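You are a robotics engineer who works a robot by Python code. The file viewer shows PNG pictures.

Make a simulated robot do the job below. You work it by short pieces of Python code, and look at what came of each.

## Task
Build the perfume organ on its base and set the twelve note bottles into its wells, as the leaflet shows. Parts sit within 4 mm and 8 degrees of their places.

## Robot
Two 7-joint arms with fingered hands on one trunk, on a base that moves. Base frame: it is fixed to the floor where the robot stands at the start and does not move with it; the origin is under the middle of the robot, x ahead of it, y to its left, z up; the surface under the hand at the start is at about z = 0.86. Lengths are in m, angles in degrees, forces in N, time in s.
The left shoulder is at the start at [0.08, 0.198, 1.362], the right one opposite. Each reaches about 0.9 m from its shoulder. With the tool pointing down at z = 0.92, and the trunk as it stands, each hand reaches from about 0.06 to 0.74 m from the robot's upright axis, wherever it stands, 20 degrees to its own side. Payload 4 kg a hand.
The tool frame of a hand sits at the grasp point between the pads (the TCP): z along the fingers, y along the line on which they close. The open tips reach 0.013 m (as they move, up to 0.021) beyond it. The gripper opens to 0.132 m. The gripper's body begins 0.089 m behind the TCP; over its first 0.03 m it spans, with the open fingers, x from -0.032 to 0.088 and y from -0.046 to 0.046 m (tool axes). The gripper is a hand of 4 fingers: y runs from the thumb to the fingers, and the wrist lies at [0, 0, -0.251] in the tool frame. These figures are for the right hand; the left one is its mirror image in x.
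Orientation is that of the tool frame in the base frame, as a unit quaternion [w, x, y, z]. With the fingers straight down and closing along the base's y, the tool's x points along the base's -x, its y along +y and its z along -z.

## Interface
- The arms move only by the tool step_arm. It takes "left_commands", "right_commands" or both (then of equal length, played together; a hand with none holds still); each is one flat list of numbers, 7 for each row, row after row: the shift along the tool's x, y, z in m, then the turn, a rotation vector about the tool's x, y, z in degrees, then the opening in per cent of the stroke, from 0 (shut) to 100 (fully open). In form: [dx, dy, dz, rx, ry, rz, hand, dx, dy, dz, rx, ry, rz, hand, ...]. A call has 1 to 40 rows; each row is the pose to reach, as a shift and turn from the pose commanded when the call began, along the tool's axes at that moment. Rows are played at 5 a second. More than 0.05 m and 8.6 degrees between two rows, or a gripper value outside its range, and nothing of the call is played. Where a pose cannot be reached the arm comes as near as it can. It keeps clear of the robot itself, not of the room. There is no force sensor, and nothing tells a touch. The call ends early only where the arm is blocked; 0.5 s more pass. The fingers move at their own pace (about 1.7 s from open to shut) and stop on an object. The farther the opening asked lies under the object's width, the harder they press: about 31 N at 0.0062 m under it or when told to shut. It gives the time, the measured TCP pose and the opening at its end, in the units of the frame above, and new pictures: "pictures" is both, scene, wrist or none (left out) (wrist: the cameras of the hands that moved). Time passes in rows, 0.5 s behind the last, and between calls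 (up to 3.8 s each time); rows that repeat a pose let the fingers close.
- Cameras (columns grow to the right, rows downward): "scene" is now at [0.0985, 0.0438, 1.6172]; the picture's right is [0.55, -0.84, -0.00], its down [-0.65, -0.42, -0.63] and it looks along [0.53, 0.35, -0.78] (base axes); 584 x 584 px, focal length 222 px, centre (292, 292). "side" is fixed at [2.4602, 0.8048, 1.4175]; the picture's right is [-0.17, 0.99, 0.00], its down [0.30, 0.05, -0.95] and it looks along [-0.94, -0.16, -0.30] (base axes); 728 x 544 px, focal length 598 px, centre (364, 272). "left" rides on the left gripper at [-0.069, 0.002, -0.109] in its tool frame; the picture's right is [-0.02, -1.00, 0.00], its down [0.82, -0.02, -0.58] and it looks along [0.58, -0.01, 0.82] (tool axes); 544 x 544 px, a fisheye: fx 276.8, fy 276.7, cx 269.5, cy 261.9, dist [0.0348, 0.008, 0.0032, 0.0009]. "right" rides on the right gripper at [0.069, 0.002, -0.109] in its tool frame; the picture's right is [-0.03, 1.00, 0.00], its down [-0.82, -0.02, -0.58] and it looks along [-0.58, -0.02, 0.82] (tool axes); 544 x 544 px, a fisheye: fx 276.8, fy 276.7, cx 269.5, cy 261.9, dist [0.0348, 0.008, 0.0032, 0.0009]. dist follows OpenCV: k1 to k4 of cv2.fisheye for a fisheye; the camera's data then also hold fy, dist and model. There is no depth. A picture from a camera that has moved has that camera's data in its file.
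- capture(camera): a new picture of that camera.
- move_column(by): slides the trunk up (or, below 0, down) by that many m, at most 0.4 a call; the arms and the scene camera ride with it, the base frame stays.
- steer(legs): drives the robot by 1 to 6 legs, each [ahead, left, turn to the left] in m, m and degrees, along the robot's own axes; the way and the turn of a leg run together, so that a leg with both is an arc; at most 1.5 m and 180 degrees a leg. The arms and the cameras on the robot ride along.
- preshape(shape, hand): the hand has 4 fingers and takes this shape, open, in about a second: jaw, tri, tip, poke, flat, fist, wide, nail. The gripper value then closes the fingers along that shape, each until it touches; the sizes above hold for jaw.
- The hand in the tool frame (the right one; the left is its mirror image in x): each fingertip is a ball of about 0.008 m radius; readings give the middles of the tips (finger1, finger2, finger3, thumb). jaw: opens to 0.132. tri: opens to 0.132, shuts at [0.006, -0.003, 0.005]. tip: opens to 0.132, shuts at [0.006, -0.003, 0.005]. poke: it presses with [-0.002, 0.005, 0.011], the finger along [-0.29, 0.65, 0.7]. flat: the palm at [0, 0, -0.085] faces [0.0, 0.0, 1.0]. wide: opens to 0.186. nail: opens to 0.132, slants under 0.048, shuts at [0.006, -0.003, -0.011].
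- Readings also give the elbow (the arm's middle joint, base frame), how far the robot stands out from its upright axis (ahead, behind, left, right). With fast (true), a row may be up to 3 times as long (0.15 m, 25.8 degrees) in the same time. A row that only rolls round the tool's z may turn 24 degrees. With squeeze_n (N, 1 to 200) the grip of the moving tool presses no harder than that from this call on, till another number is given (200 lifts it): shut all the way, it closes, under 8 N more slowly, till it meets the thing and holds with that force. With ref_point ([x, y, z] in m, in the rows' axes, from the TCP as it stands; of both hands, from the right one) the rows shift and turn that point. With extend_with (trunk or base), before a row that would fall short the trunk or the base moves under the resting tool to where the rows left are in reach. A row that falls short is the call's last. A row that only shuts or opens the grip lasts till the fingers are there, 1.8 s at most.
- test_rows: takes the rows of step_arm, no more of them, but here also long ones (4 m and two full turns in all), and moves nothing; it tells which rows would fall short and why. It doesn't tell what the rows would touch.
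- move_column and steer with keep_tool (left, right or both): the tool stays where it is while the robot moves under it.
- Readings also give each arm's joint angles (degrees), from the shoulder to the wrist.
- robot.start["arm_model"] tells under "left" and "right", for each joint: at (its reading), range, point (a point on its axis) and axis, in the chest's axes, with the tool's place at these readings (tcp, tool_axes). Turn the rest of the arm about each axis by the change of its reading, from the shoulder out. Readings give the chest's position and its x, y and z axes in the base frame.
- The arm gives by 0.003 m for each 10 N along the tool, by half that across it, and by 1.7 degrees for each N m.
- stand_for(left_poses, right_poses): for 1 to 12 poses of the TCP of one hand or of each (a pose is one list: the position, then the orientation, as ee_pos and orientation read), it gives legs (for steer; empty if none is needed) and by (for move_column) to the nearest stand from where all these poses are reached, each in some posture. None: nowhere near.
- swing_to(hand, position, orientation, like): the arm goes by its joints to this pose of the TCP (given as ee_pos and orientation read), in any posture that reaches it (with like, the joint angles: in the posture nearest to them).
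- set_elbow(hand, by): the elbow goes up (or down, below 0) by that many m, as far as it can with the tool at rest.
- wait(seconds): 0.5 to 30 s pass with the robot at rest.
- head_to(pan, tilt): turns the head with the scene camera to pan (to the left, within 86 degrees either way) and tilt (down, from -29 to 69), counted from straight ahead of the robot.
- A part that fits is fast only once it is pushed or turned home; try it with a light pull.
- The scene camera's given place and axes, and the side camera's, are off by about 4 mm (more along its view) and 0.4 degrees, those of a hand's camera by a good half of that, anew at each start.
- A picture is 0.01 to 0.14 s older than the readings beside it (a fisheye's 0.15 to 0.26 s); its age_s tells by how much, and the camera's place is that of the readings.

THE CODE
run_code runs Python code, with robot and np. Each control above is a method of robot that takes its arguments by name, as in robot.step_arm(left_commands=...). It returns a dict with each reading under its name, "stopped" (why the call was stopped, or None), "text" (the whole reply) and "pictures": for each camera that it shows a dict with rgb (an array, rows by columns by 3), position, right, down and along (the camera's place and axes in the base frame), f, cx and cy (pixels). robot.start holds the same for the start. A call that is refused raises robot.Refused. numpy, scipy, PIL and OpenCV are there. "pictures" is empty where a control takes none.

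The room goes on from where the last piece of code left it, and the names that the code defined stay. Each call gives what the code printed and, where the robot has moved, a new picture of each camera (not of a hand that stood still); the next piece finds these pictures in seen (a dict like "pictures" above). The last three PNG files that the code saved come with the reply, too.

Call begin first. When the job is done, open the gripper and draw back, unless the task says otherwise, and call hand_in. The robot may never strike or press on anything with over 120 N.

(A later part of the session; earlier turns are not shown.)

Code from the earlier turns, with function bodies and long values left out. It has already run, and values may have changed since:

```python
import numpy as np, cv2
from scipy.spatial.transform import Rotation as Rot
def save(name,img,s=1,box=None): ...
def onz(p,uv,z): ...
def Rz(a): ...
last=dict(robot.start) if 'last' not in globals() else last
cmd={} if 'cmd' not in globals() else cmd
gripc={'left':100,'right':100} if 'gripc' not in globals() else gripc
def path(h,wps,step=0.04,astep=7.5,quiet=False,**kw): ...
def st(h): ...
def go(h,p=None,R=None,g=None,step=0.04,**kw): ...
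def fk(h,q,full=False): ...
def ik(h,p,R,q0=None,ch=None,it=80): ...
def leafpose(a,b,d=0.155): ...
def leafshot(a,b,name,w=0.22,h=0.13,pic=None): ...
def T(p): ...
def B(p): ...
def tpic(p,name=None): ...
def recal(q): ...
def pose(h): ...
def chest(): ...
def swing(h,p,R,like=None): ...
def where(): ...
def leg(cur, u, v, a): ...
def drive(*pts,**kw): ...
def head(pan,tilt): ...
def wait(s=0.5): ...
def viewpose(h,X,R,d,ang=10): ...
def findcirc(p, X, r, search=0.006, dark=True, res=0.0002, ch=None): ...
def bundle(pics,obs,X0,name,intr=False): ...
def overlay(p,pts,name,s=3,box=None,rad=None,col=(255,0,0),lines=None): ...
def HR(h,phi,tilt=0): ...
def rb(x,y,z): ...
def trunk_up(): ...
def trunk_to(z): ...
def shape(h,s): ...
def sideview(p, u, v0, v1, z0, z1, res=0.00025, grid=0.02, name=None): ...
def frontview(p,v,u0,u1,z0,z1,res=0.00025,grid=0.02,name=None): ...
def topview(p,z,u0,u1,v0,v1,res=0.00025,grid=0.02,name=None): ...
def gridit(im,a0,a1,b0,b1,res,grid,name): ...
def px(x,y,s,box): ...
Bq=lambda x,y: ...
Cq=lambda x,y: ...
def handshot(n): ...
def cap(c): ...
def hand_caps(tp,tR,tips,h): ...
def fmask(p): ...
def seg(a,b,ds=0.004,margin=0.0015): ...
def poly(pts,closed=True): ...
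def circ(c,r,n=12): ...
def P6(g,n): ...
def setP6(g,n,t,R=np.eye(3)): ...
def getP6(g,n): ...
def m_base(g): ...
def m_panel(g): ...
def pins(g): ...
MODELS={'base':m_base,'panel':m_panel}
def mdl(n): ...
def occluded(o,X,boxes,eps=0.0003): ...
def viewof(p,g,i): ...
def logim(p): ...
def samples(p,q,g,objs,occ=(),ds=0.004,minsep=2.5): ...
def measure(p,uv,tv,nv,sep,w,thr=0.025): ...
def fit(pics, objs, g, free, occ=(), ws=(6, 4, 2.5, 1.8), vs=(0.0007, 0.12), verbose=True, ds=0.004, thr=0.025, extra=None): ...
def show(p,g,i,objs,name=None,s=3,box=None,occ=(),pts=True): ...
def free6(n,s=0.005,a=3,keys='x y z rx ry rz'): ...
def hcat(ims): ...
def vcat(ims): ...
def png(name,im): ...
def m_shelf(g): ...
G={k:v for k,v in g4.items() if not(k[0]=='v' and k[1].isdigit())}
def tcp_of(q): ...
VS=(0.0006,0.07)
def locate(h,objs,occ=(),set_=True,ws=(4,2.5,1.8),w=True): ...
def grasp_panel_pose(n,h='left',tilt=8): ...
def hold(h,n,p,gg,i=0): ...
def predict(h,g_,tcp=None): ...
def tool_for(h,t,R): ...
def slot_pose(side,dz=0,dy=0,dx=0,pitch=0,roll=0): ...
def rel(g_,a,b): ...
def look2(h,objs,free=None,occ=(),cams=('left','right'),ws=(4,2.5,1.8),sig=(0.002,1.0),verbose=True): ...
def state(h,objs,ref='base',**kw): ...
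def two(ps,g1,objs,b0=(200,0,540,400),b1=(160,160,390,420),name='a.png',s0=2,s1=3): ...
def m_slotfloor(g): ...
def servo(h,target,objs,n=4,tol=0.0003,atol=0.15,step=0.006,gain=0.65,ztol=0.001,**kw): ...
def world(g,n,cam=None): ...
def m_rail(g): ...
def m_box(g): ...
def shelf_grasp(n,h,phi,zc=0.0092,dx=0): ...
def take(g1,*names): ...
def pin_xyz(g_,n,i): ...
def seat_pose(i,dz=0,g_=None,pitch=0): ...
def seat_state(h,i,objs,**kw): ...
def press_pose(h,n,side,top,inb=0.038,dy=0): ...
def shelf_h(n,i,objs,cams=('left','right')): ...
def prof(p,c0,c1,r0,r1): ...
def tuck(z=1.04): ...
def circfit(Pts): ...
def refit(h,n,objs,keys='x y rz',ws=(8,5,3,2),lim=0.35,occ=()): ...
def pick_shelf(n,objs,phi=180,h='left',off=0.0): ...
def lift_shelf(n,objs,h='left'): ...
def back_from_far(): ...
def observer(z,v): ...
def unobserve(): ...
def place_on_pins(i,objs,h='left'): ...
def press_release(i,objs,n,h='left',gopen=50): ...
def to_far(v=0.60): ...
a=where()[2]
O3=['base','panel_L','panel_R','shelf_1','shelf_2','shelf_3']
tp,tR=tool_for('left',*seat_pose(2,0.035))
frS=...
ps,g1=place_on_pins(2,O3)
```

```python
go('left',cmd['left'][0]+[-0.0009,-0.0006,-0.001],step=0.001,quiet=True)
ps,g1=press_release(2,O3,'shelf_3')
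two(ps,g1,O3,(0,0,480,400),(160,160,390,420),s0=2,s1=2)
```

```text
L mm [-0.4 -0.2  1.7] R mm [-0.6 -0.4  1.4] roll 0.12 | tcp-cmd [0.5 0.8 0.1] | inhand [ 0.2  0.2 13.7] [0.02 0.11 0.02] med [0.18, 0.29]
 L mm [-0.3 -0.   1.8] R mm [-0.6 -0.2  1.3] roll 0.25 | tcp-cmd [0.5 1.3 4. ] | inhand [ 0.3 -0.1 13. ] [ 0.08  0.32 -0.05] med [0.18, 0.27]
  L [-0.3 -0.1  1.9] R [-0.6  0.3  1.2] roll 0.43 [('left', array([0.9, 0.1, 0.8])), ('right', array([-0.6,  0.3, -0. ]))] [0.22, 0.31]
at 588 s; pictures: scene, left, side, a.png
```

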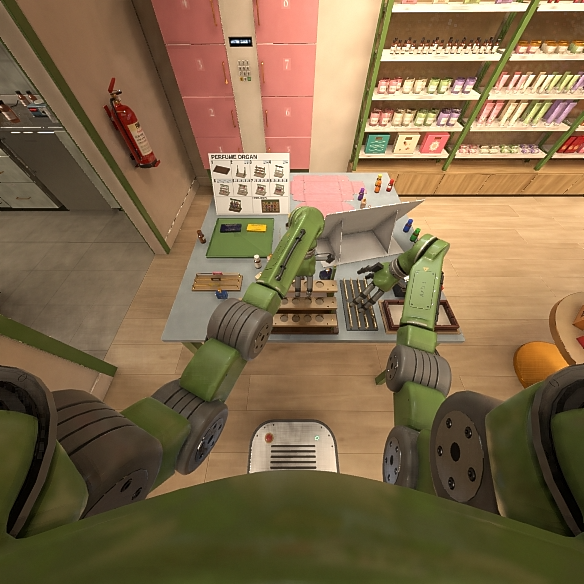

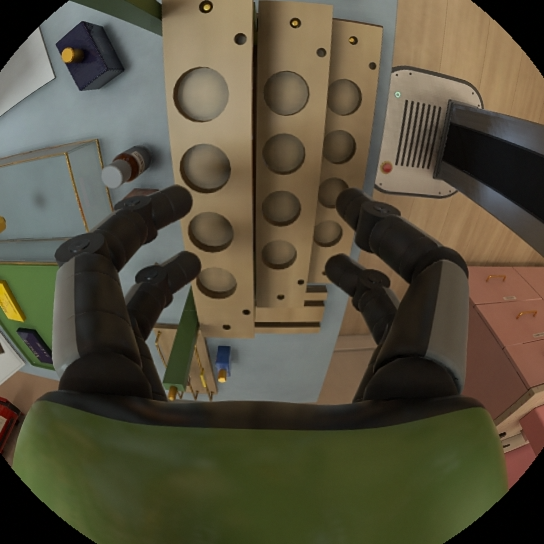

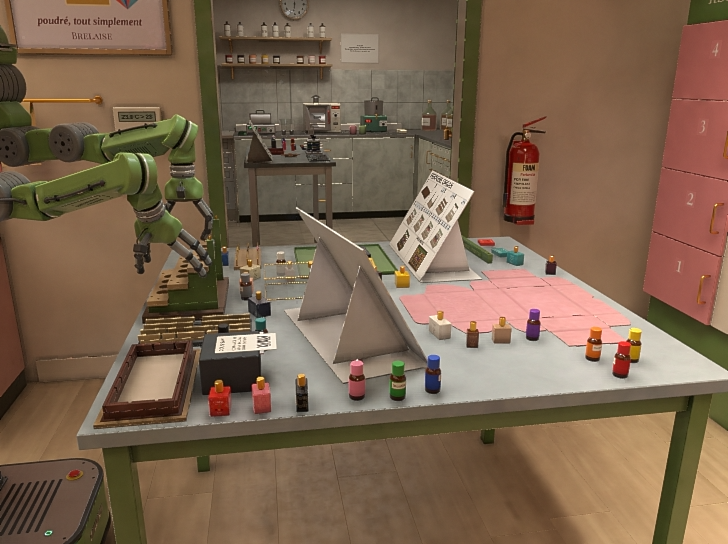

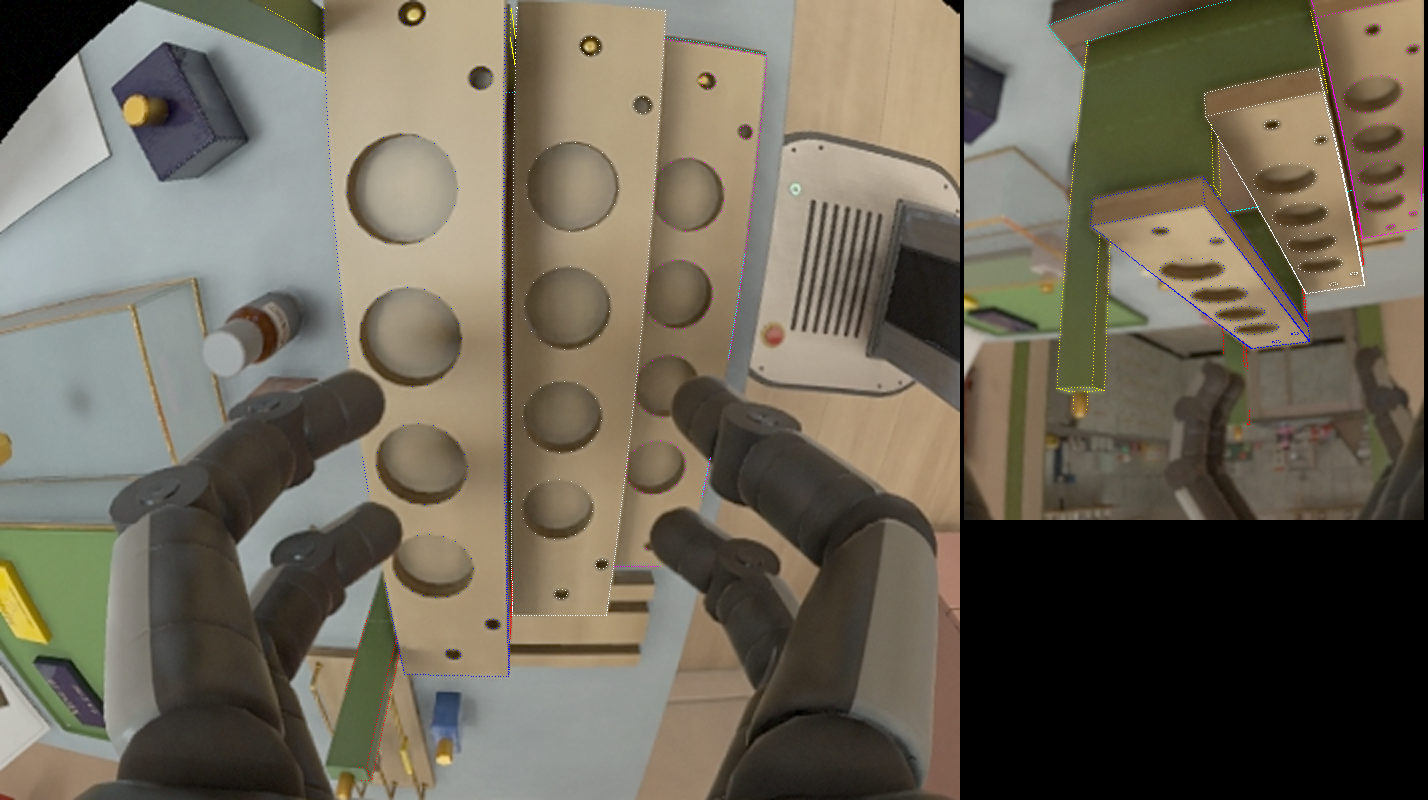

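```python
unobserve()
go('left',[1.0,-0.39,1.045],None,quiet=True)
drive((0.98,-0.89,90))
go('left',g=100,quiet=True)
tuck()
def to_near():
    drive((0.90,-0.88,0),(0.22,-0.80,0),(0.14,-0.25,0))
def sidepark(h,z=1.03):
    s=1 if h=='left' else -1; a=where()[2]
    path(h,[(rb(0.38,s*0.40,z),HR(h,a+s*30,0)),(rb(0.24,s*0.53,z),HR(h,a+s*55,0))],quiet=True)
to_near()
sidepark('right'); sidepark('left'); trunk_up()
print(last['stands out'])
drive((0.14,0.48,0))
p=head(10,50); save('a.png',p,2.2,(60,100,460,420))
```

```text
robot [ 0.983 -0.891 90.4  ] out [0.503, 0.275, 0.304, 0.438]
robot [ 0.897 -0.881  0.1  ] out [0.506, 0.275, 0.308, 0.307]
robot [ 0.225 -0.789 -1.4  ] out [0.505, 0.275, 0.308, 0.308]
robot [ 0.142 -0.235 -0.7  ] out [0.507, 0.275, 0.306, 0.309]
[0.326, 0.275, 0.598, 0.596]
robot [0.132 0.469 0.   ] out [0.326, 0.275, 0.597, 0.598]
at 625 s; pictures: scene, right, left, side, a.png
```

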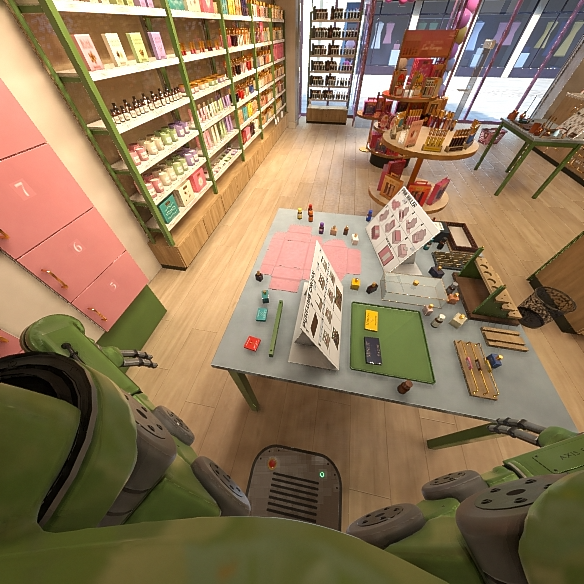

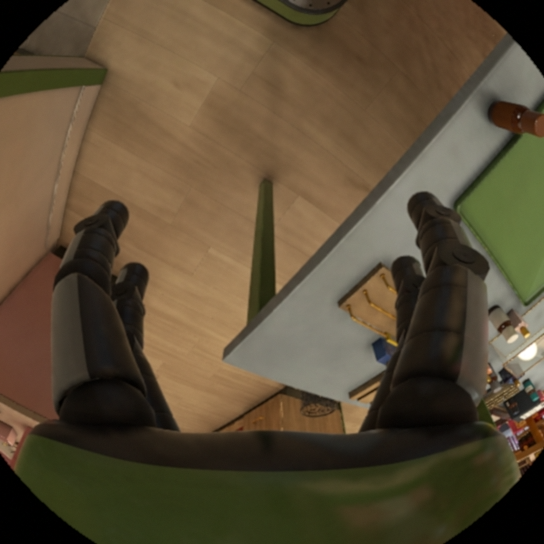

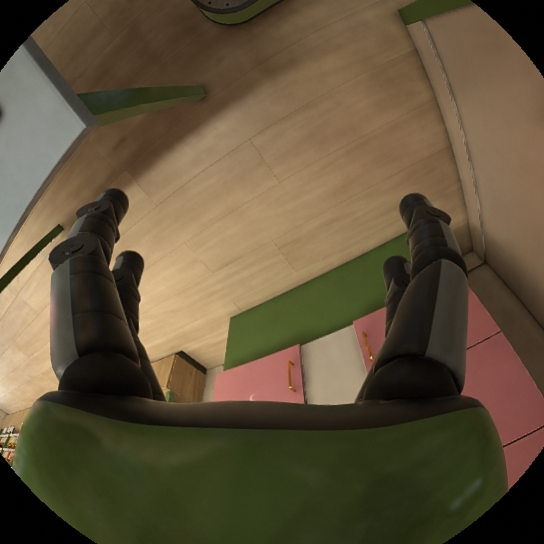

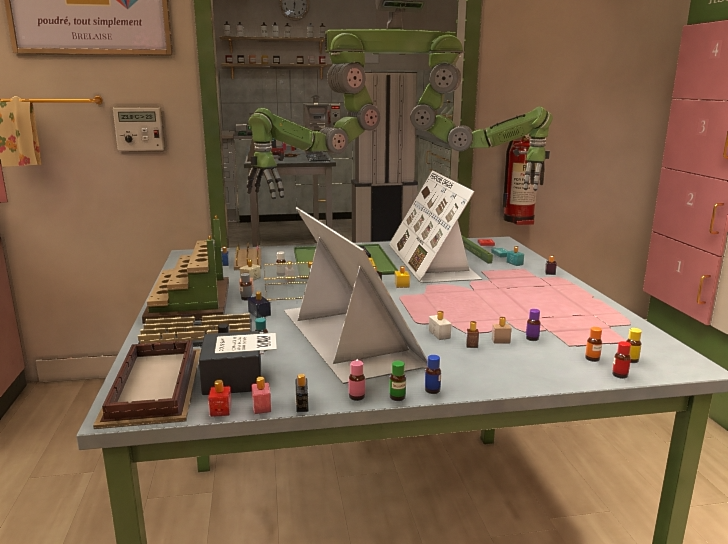

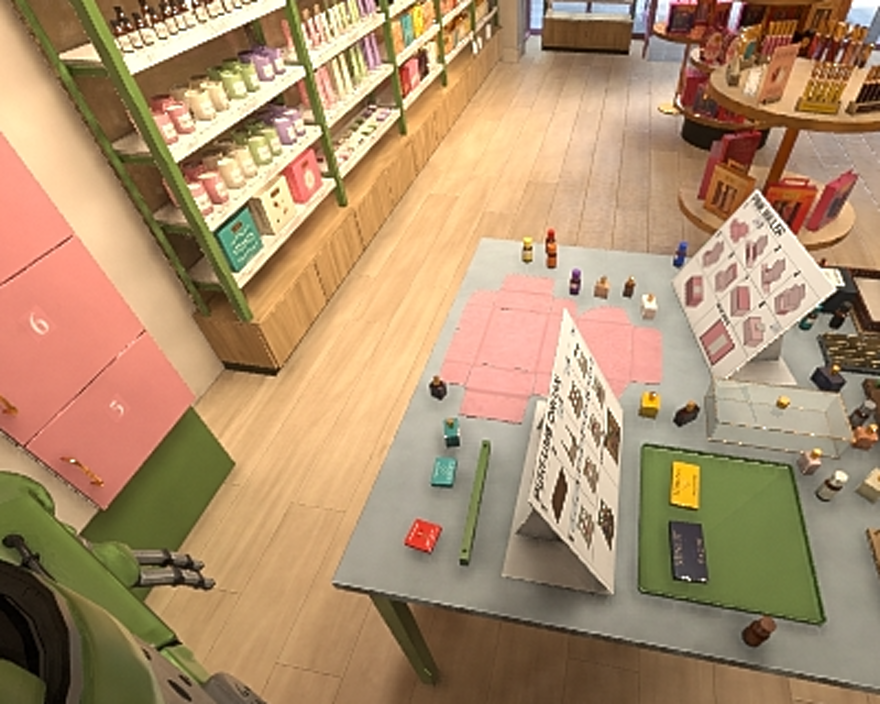

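```python
print(onz(p,(60+465/2.2,100+562/2.2),0.88),onz(p,(60+487/2.2,100+441/2.2),0.88))
path('left',[(rb(0.42,0.40,1.03),HR('left',30,0),35),([0.62,0.70,1.02],HR('left',0,0))],quiet=True)
CR=[]
for pp_,R in [([0.70,0.66,1.0],HR('left',0,0)),([0.70,0.72,0.97],HR('left',-70,20)),([0.66,0.62,0.97],HR('left',15,10))]:
    print(ik('left',pp_,R)); go('left',pp_,R); wait(); CR.append(cap('left'))
save('a.png',CR[1]['rgb'][20:300,40:500][::-1,::-1],3)
topview(CR[0],0.884,0.56,0.90,0.55,0.78,0.0003,0.02,'b.png');
```

```text
[0.583  0.6271 0.88  ] [0.851 0.645 0.88 ]
(array([  -1.113 ,    5.3053,   57.6854,   39.7596,   46.4523, -128.9929,  -42.8452]), np.float64(1.2912508939056366e-05))
left at [0.6999 0.6617 0.9983] err mm [-0.1  1.7 -1.7] deg [ 0.   0.1 -0.1] w 0.046 q [-1.2, 4.3, 58.6, 39.8, 46.1, -128.8, -42.9]
(array([  16.0352,    6.4404,   42.9882,   51.7694,   63.1869, -123.353 , -129.8358]), np.float64(2.4112691843560162e-05))
left at [0.7001 0.7212 0.9696] err mm [ 0.1  1.2 -0.4] deg [-0.1 -0.  -0.1] w 0.046 q [16.2, 5.7, 44.2, 51.9, 63.9, -124.3, -129.2]
(array([  -8.5032,  -15.0197,   61.9295,   57.5747,   35.4548, -117.1567,  -28.182 ]), np.float64(1.0981504490057966e-05))
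left at [0.6592 0.6215 0.9693] err mm [-0.8  1.5 -0.7] deg [-0.1 -0.1 -0.2] w 0.046 q [-8.6, -15.9, 62.6, 57.8, 35.2, -116.8, -28.4]
at 637 s; pictures: scene, left, side, a.png, b.png
```

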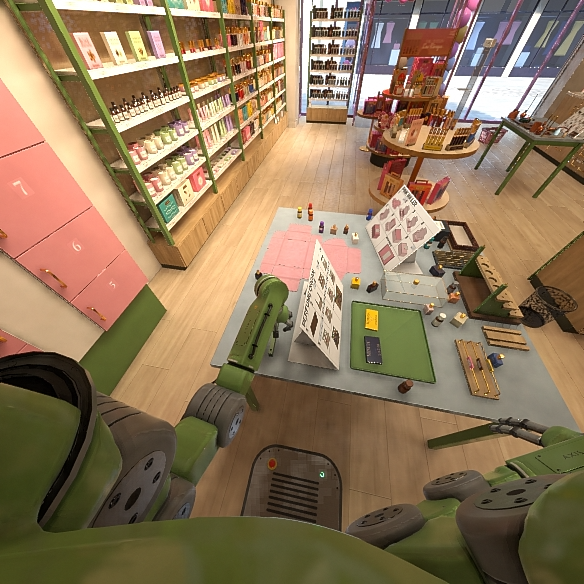

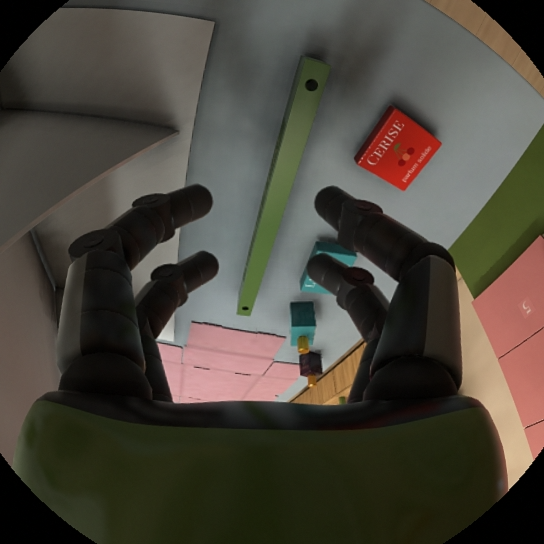

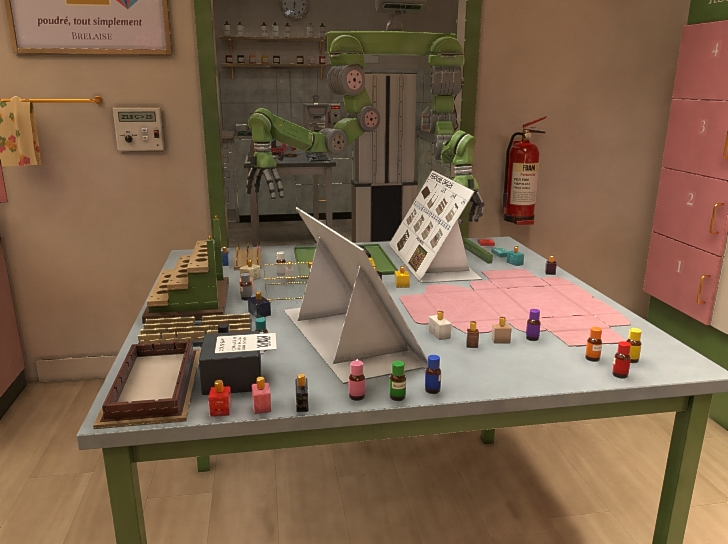

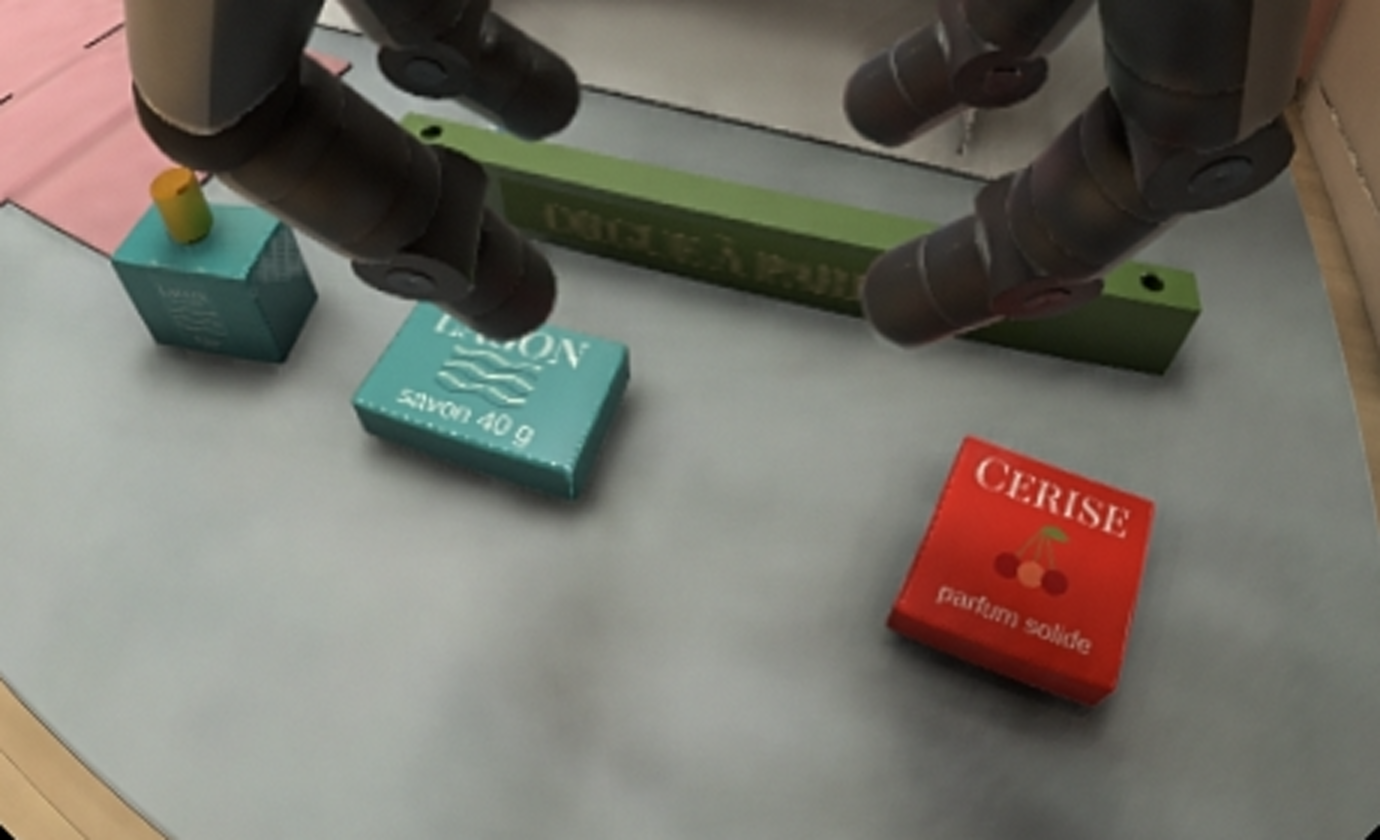

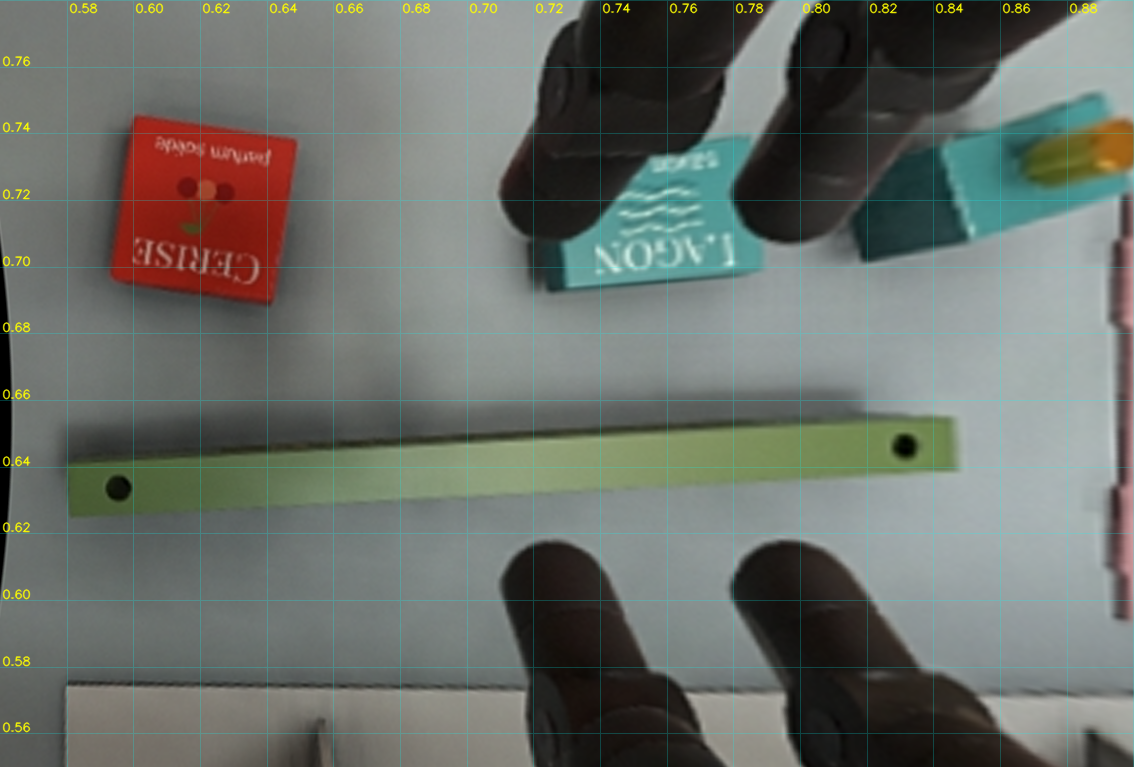

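```python
def m_crest(g):
    L,D,t=g['cL']/2,g['cD']/2,g['cH']
    E=poly([(-L,-D,t),(L,-D,t),(L,D,t),(-L,D,t)])+poly([(-L,-D,0),(L,-D,0),(L,D,0),(-L,D,0)])+[((a*L,b*D,0),(a*L,b*D,t)) for a in(-1,1) for b in(-1,1)]
    for k in(-1,1): E+=circ((k*0.115,0,t),g['chr'],12)
    return E,[((-L,-D,0),(L,D,t))]
MODELS['crest']=m_crest
G.update(cL=0.26,cD=0.016,cH=0.028,chr=0.0035); setP6(G,'crest',[0.711,0.640,0.8603],Rz(183))
g1=fit(CR,['crest'],G,{**free6('crest',0.003,1,'x y rz'),'cL':0.002,'cD':0.001,'cH':0.003,'chr':0.0005},vs=VS,ws=(6,4,2.5,1.8))
take(g1,'crest'); G.update({k:g1[k] for k in('cL','cD','cH','chr')})
png('a.png',hcat([show(CR[0],g1,0,['crest'],None,3),show(CR[2],g1,2,['crest'],None,3),show(CR[1],g1,1,['crest'],None,3)]))
```

```text
n [200, 129, 208] med|r| [0.19, 0.09, 0.18]
crest.x 711.5(0.4)  crest.y 640.3(0.4)  crest.rz -177.00(0.06)  cL 259.6(0.7)  cD 15.9(0.1)  cH 28.8(0.2)  chr 3.5(0.1)
at 637 s; pictures: a.png
```

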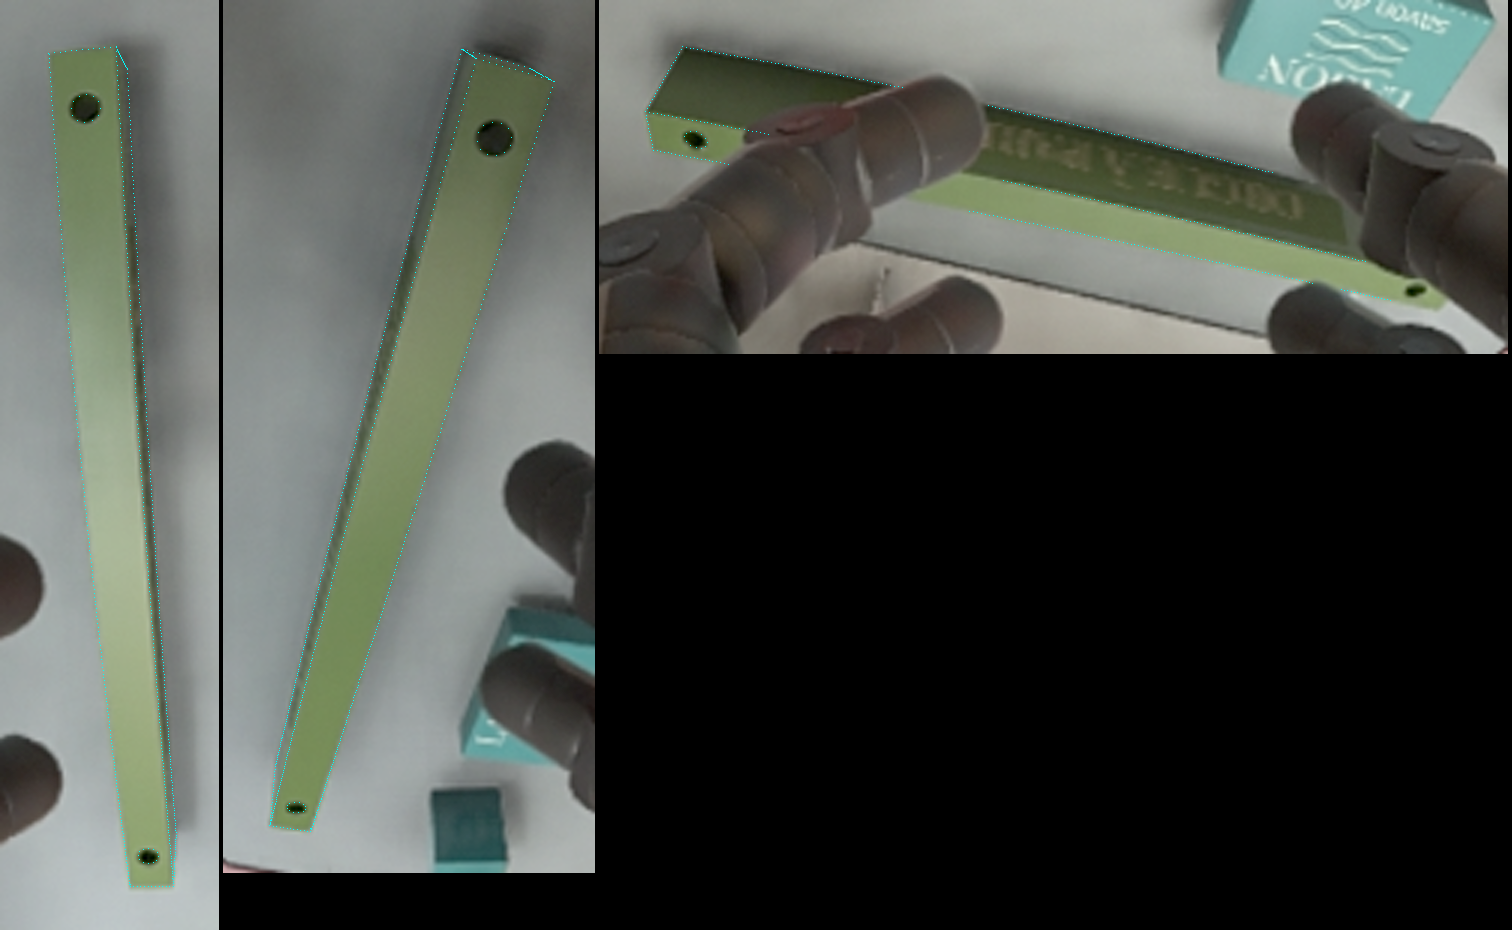

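```python
G['cL']=0.26; G['cD']=0.016
def crest_grasp(): return shelf_grasp('crest','left',180,zc=0.018)
pg,Rg=crest_grasp(); print(pg)
go('left',pg+[0,0,0.09],Rg,g=22,quiet=True); go('left',pg+[0,0,0.055],Rg,step=0.02,quiet=True)
for dz in (0.028,0.010,0.0):
    refit('left','crest',['crest']); pg,Rg=crest_grasp(); go('left',pg+[0,0,dz],Rg,step=0.006,quiet=True)
p,g1=refit('left','crest',['crest']); print((cmd['left'][0]-crest_grasp()[0])*1000)
show(p,g1,0,['crest'],'a.png',2,(0,0,544,400));
```

```text
[0.7115 0.6403 0.8833]
 refit crest moved mm/deg [-0.3 -0.3  0.   0.   0.  -0.1] n 120 med 0.25 inl 0.87 tcp-cmd [ 0.1  3.9 -0. ]
 refit crest moved mm/deg [-0.8 -0.5  0.   0.   0.   0.1] n 122 med 0.21 inl 0.92 tcp-cmd [-0.9 -2.5 -0.1]
 refit crest moved mm/deg [ 2.9 -1.1  0.   0.   0.  -0. ] n 120 med 0.21 inl 0.91 tcp-cmd [-1.7 -1.8  0.4]
 refit crest moved mm/deg [-0.3  0.4  0.   0.   0.  -0. ] n 114 med 0.21 inl 0.93 tcp-cmd [ 2.8  1.7 -0.7]
[ 3.1797  1.2584 -0.6887]
at 646 s; pictures: scene, left, side, a.png
```

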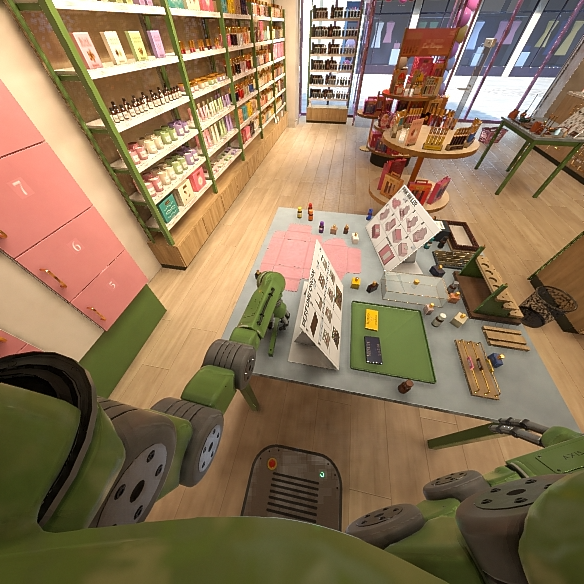

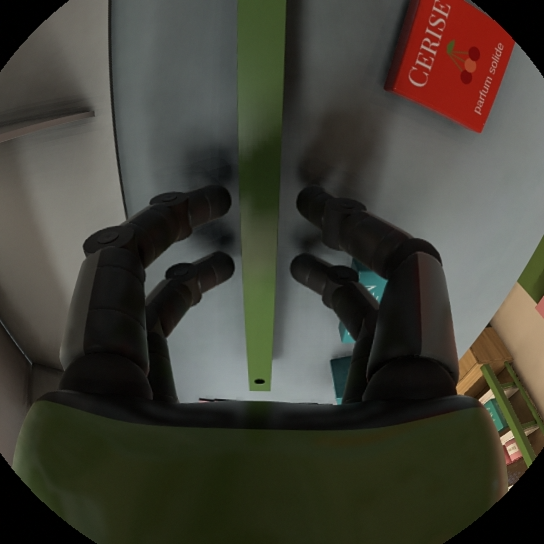

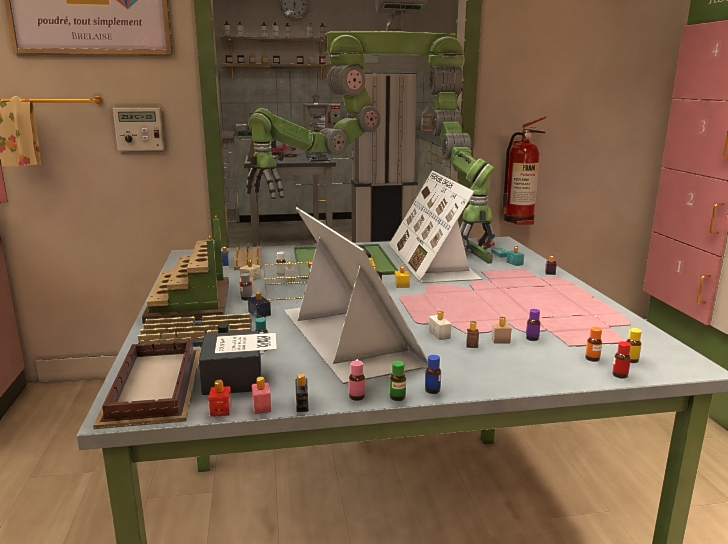

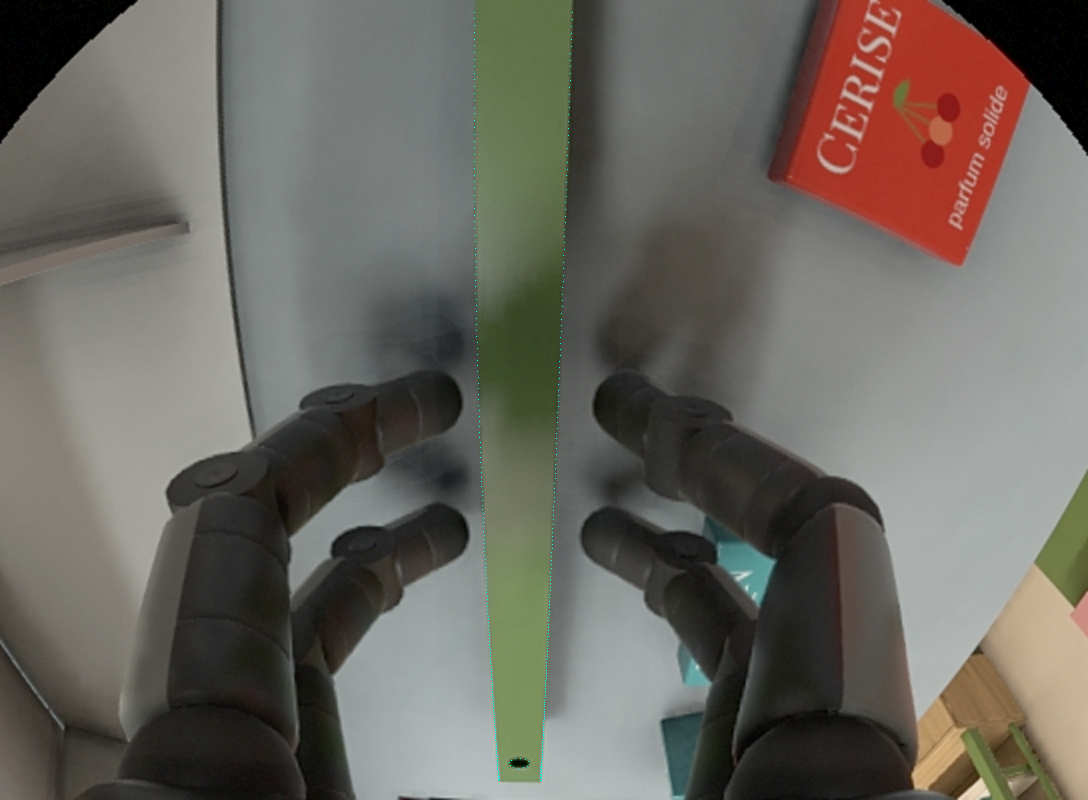

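```python
s=open('lib6.py').read()
print({k:round(v,4) for k,v in G.items() if '.' not in k}); print(getP6(G,'crest'), VS, gripc)
p,g1=refit('left','crest',['crest'],ws=(5,3,2))
pg,Rg=crest_grasp(); print((cmd['left'][0]-pg)*1000, np.degrees(Rot.from_matrix(cmd['left'][1]@Rg.T).as_rotvec()))
show(p,g1,0,['crest'],'a.png',2,(0,0,544,430))
print(last['text'])
```

```text
{'bL': 0.28, 'bD': 0.192, 'bS': 0.23, 'bw': np.float64(0.0112), 'bl': np.float64(0.1675), 'pt': np.float64(0.0096), 'pl': 0.166, 'py1': 0.05, 'pdy': 0.05, 'ppost': 0.016, 'pz1': 0.0325, 'pdz': 0.0404, 'pz4': 0.1895, 'pp1': 0.0248, 'sL': 0.26, 'sD': 0.048, 'st': 0.012, 'shr': np.float64(0.0031), 'sRS': 0.192, 'sRy': -0.018, 'srr': np.float64(0.0028), 'sWp': 0.044, 'sWy': 0.004, 'sWr': np.float64(0.0156), 'pr': 0.0026, 'pp4': 0.075, 'rh': np.float64(0.0235), 'rr': 0.0019, 'rpl': np.float64(0.0416), 'rpt': np.float64(0.0042), 'rp0': np.float64(0.0155), 'rp1': np.float64(0.0313), 'hL': np.float64(0.2119), 'hD': np.float64(0.0835), 'hT': 0.01, 'cL': 0.26, 'cD': 0.016, 'cH': np.float64(0.0288), 'chr': np.float64(0.0035)}
[   0.7129    0.6389    0.8603    0.        0.     -177.043 ] (0.0006, 0.07) {'left': 22, 'right': 100}
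 refit crest moved mm/deg [-0.2  0.1  0.   0.   0.   0. ] n 114 med 0.26 inl 0.95 tcp-cmd [-0.1  0.   0.1]
[ 3.3158  1.167  -0.6114] [-0.2803  0.0863  0.1155]
taken
at 646 s; pictures: scene, side, a.png
```

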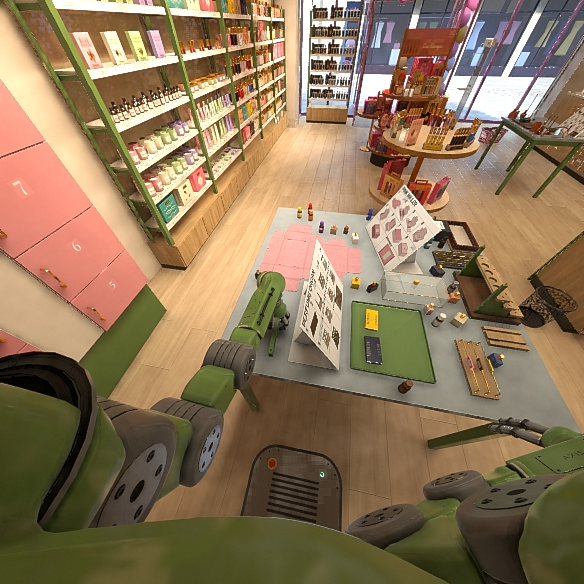

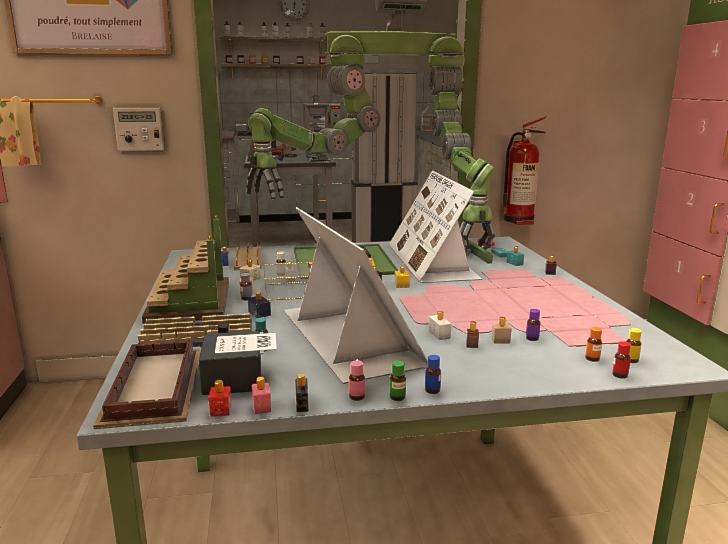

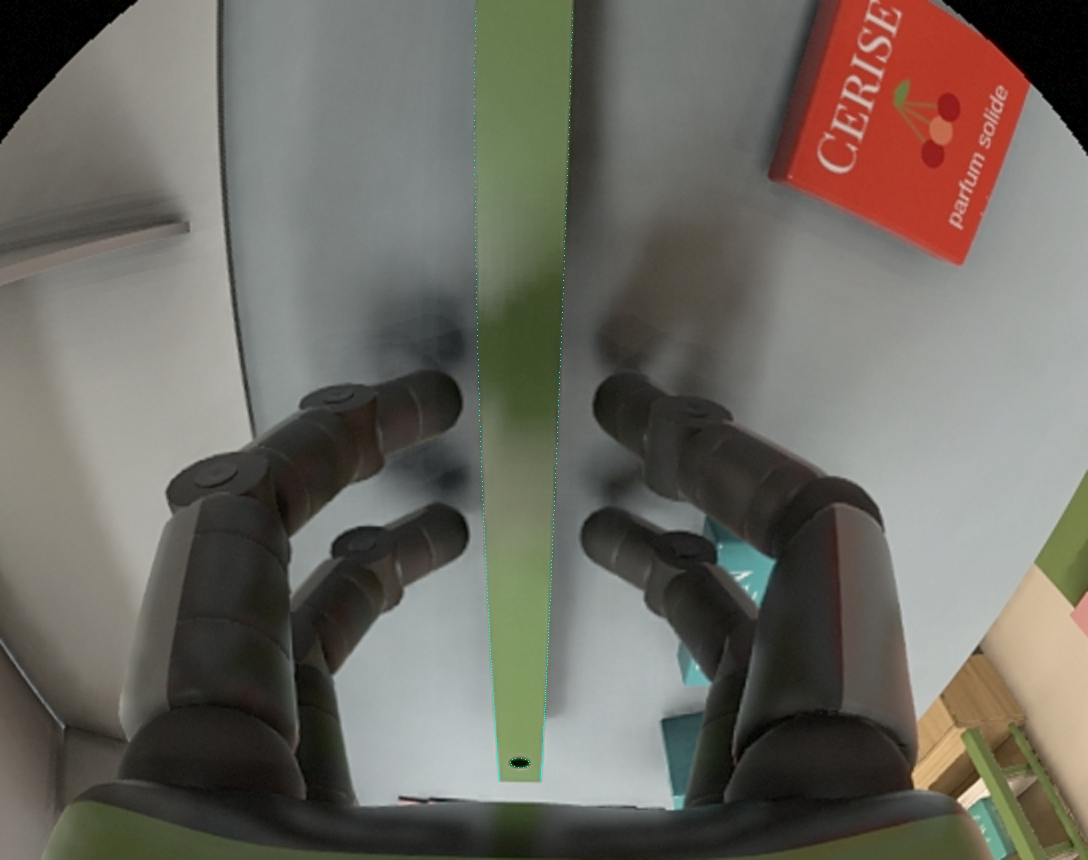

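```python
pg,Rg=crest_grasp()
go('left',cmd['left'][0]+[-0.003,-0.0013,0],cmd['left'][1],step=0.002)
p,g1=refit('left','crest',['crest'],ws=(5,3,2)); print((cmd['left'][0]-crest_grasp()[0])*1000)
go('left',g=0,squeeze_n=20)
wait(); p=cap('left'); g1=fit([p],['crest'],G,free6('crest',0.0015,0.5,'x y rz rx'),vs=VS,ws=(4,2.5,2,1.5)); hold('left','crest',p,g1)
im1=show(p,g1,0,['crest'],None,2,(100,0,440,430))
p0=cmd['left'][0]; path('left',[(p0+[0,0,0.012],None,None,0.004),(p0+[0,0,0.04],None,None,0.01)])
ps,g1=look2('left',['crest'],cams=('left',),sig=(0.001,0.4)); hold('left','crest',ps[0],g1)
im2=show(ps[0],g1,0,['crest'],None,2,(100,0,440,430)); png('a.png',hcat([im1,im2]))
```

```text
left at [0.7152 0.6376 0.8835] err mm [ 2.2 -1.2  0.8] deg [ 0.  -0.2 -0.1] w 0.0293 q [-3.6, 14.3, 37.5, 34.9, 33.3, -104.8, -50.7]
 refit crest moved mm/deg [-0.5  0.7  0.   0.   0.  -0. ] n 112 med 0.24 inl 0.91 tcp-cmd [ 0.6  0.7 -0.1]
[ 1.3803 -0.0919 -0.7367]
left at [0.7144 0.6386 0.8819] err mm [ 0.8 -1.  -0.7] deg [ 0.2  0.1 -0.1] w 0.0114 q [-3.6, 14.4, 37.4, 34.8, 33.3, -104.8, -50.8]
n [93] med|r| [0.19]
crest.x 712.5(1.1)  crest.y 639.6(0.6)  crest.rz -176.66(0.08)  crest.rx -0.01(0.49)
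in hand [-0.0005  0.0001  0.0219] [179.7334  -0.1696 179.7014]
left at [0.7141 0.6396 0.9221] err mm [ 0.6  0.  -0.5] deg [ 0.  -0.1  0. ] w 0.0108 q [-3.5, 11.3, 44.9, 36.3, 37.2, -112.7, -46.8]
n [93] med|r| [0.2]
crest.x 713.4(0.9)  crest.y 640.2(0.5)  crest.z 899.4(0.7)  crest.rx -0.00(0.39)  crest.ry 0.35(0.31)  crest.rz -176.48(0.09)
in hand [-0.0001  0.0001  0.0222] [179.7302  -0.42   179.6191]
at 651 s; pictures: scene, left, side, a.png
```

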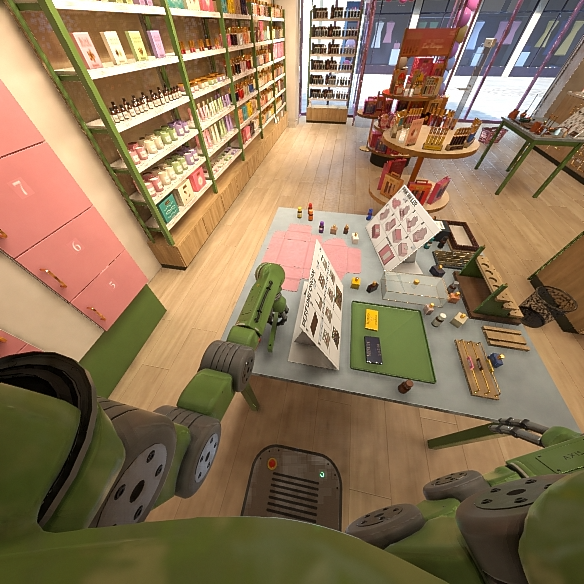

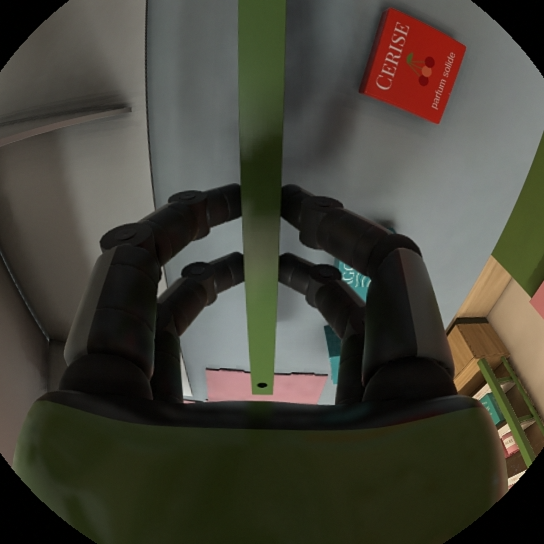

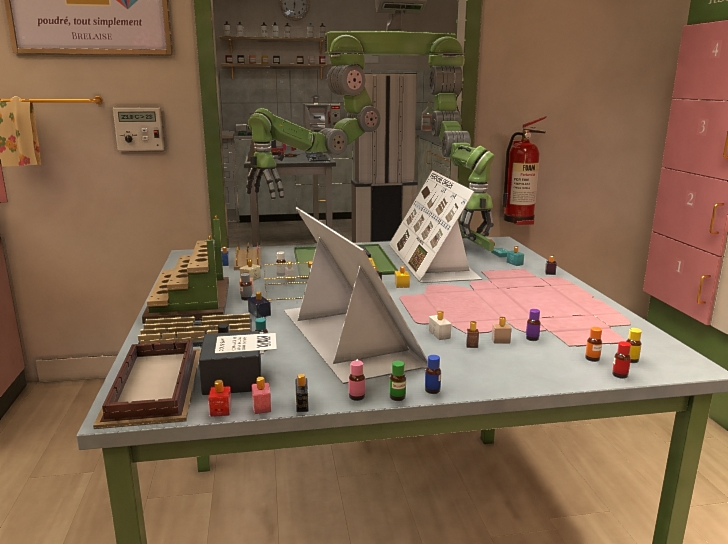

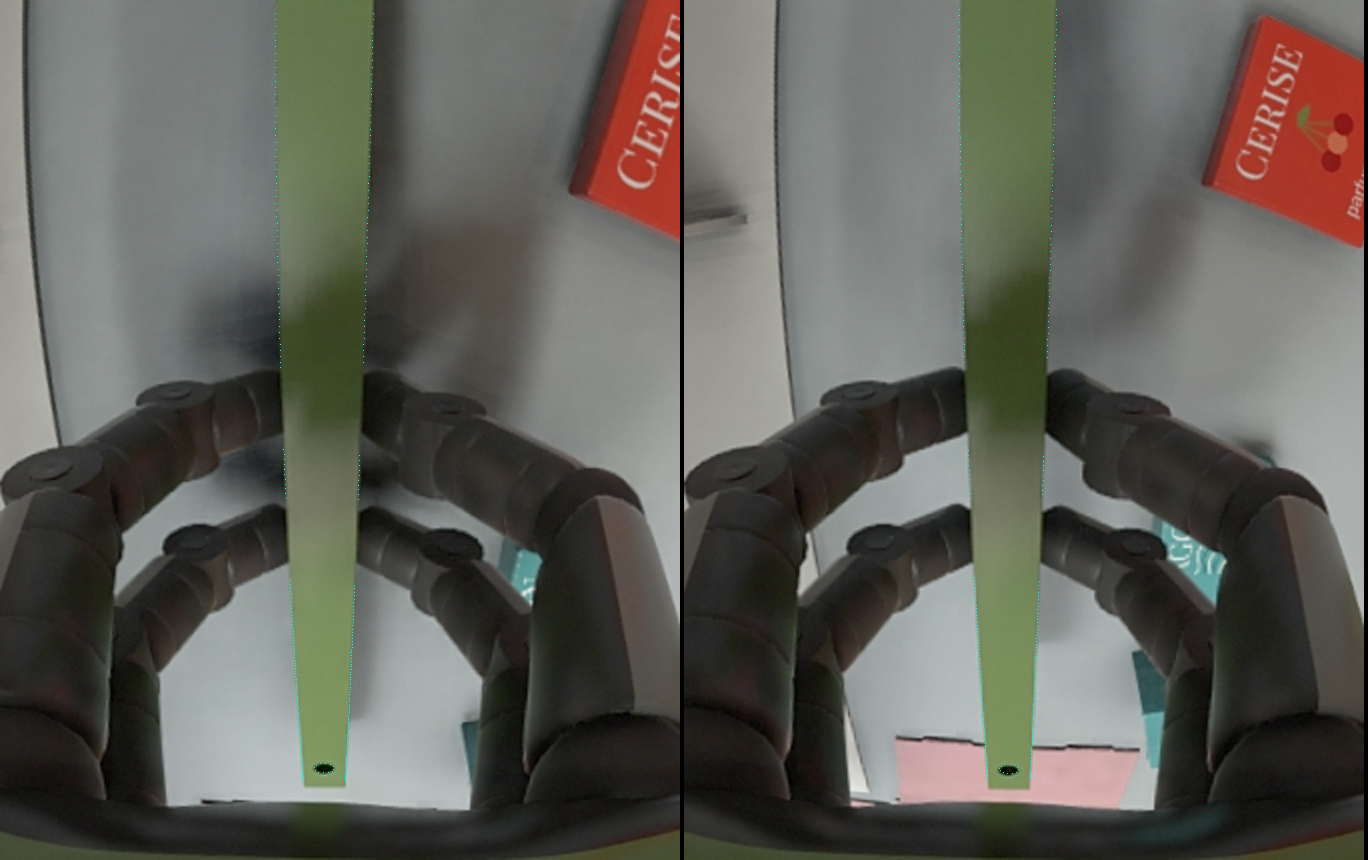

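```python
tp,tR=pose('left'); print((T(np.array(last['left_fingertips']))-tp)@tR*1000)
p0,R0=cmd['left']
path('left',[(p0+[0,0.02,0.04],None,None,0.015),(p0+[-0.02,0.05,0.12],None,None,0.025)])
sidepark('left',1.05); st('left'); print(last['stands out'])
```

```text
[[-756.9402  580.0025  918.1399]
 [-724.0889  595.0012  919.4562]
 [-734.6013  618.0235  919.9055]
 [-768.1186  603.8271  919.391 ]]
left at [0.692  0.685  1.0433] err mm [-1.6 -4.6  0.7] deg [-0.1 -0.2 -0.1] w 0.0108 q [2.0, 1.6, 68.7, 37.9, 53.1, -138.4, -36.5]
left at [0.3703 0.9979 1.051 ] err mm [-1.3 -1.5  1. ] deg [ 0.   0.  -0.1] w 0.0106 q [64.1, -33.0, 89.9, 56.2, 60.8, -148.9, -38.7]
[0.322, 0.275, 0.58, 0.596]
at 656 s; pictures: scene, left, side
```

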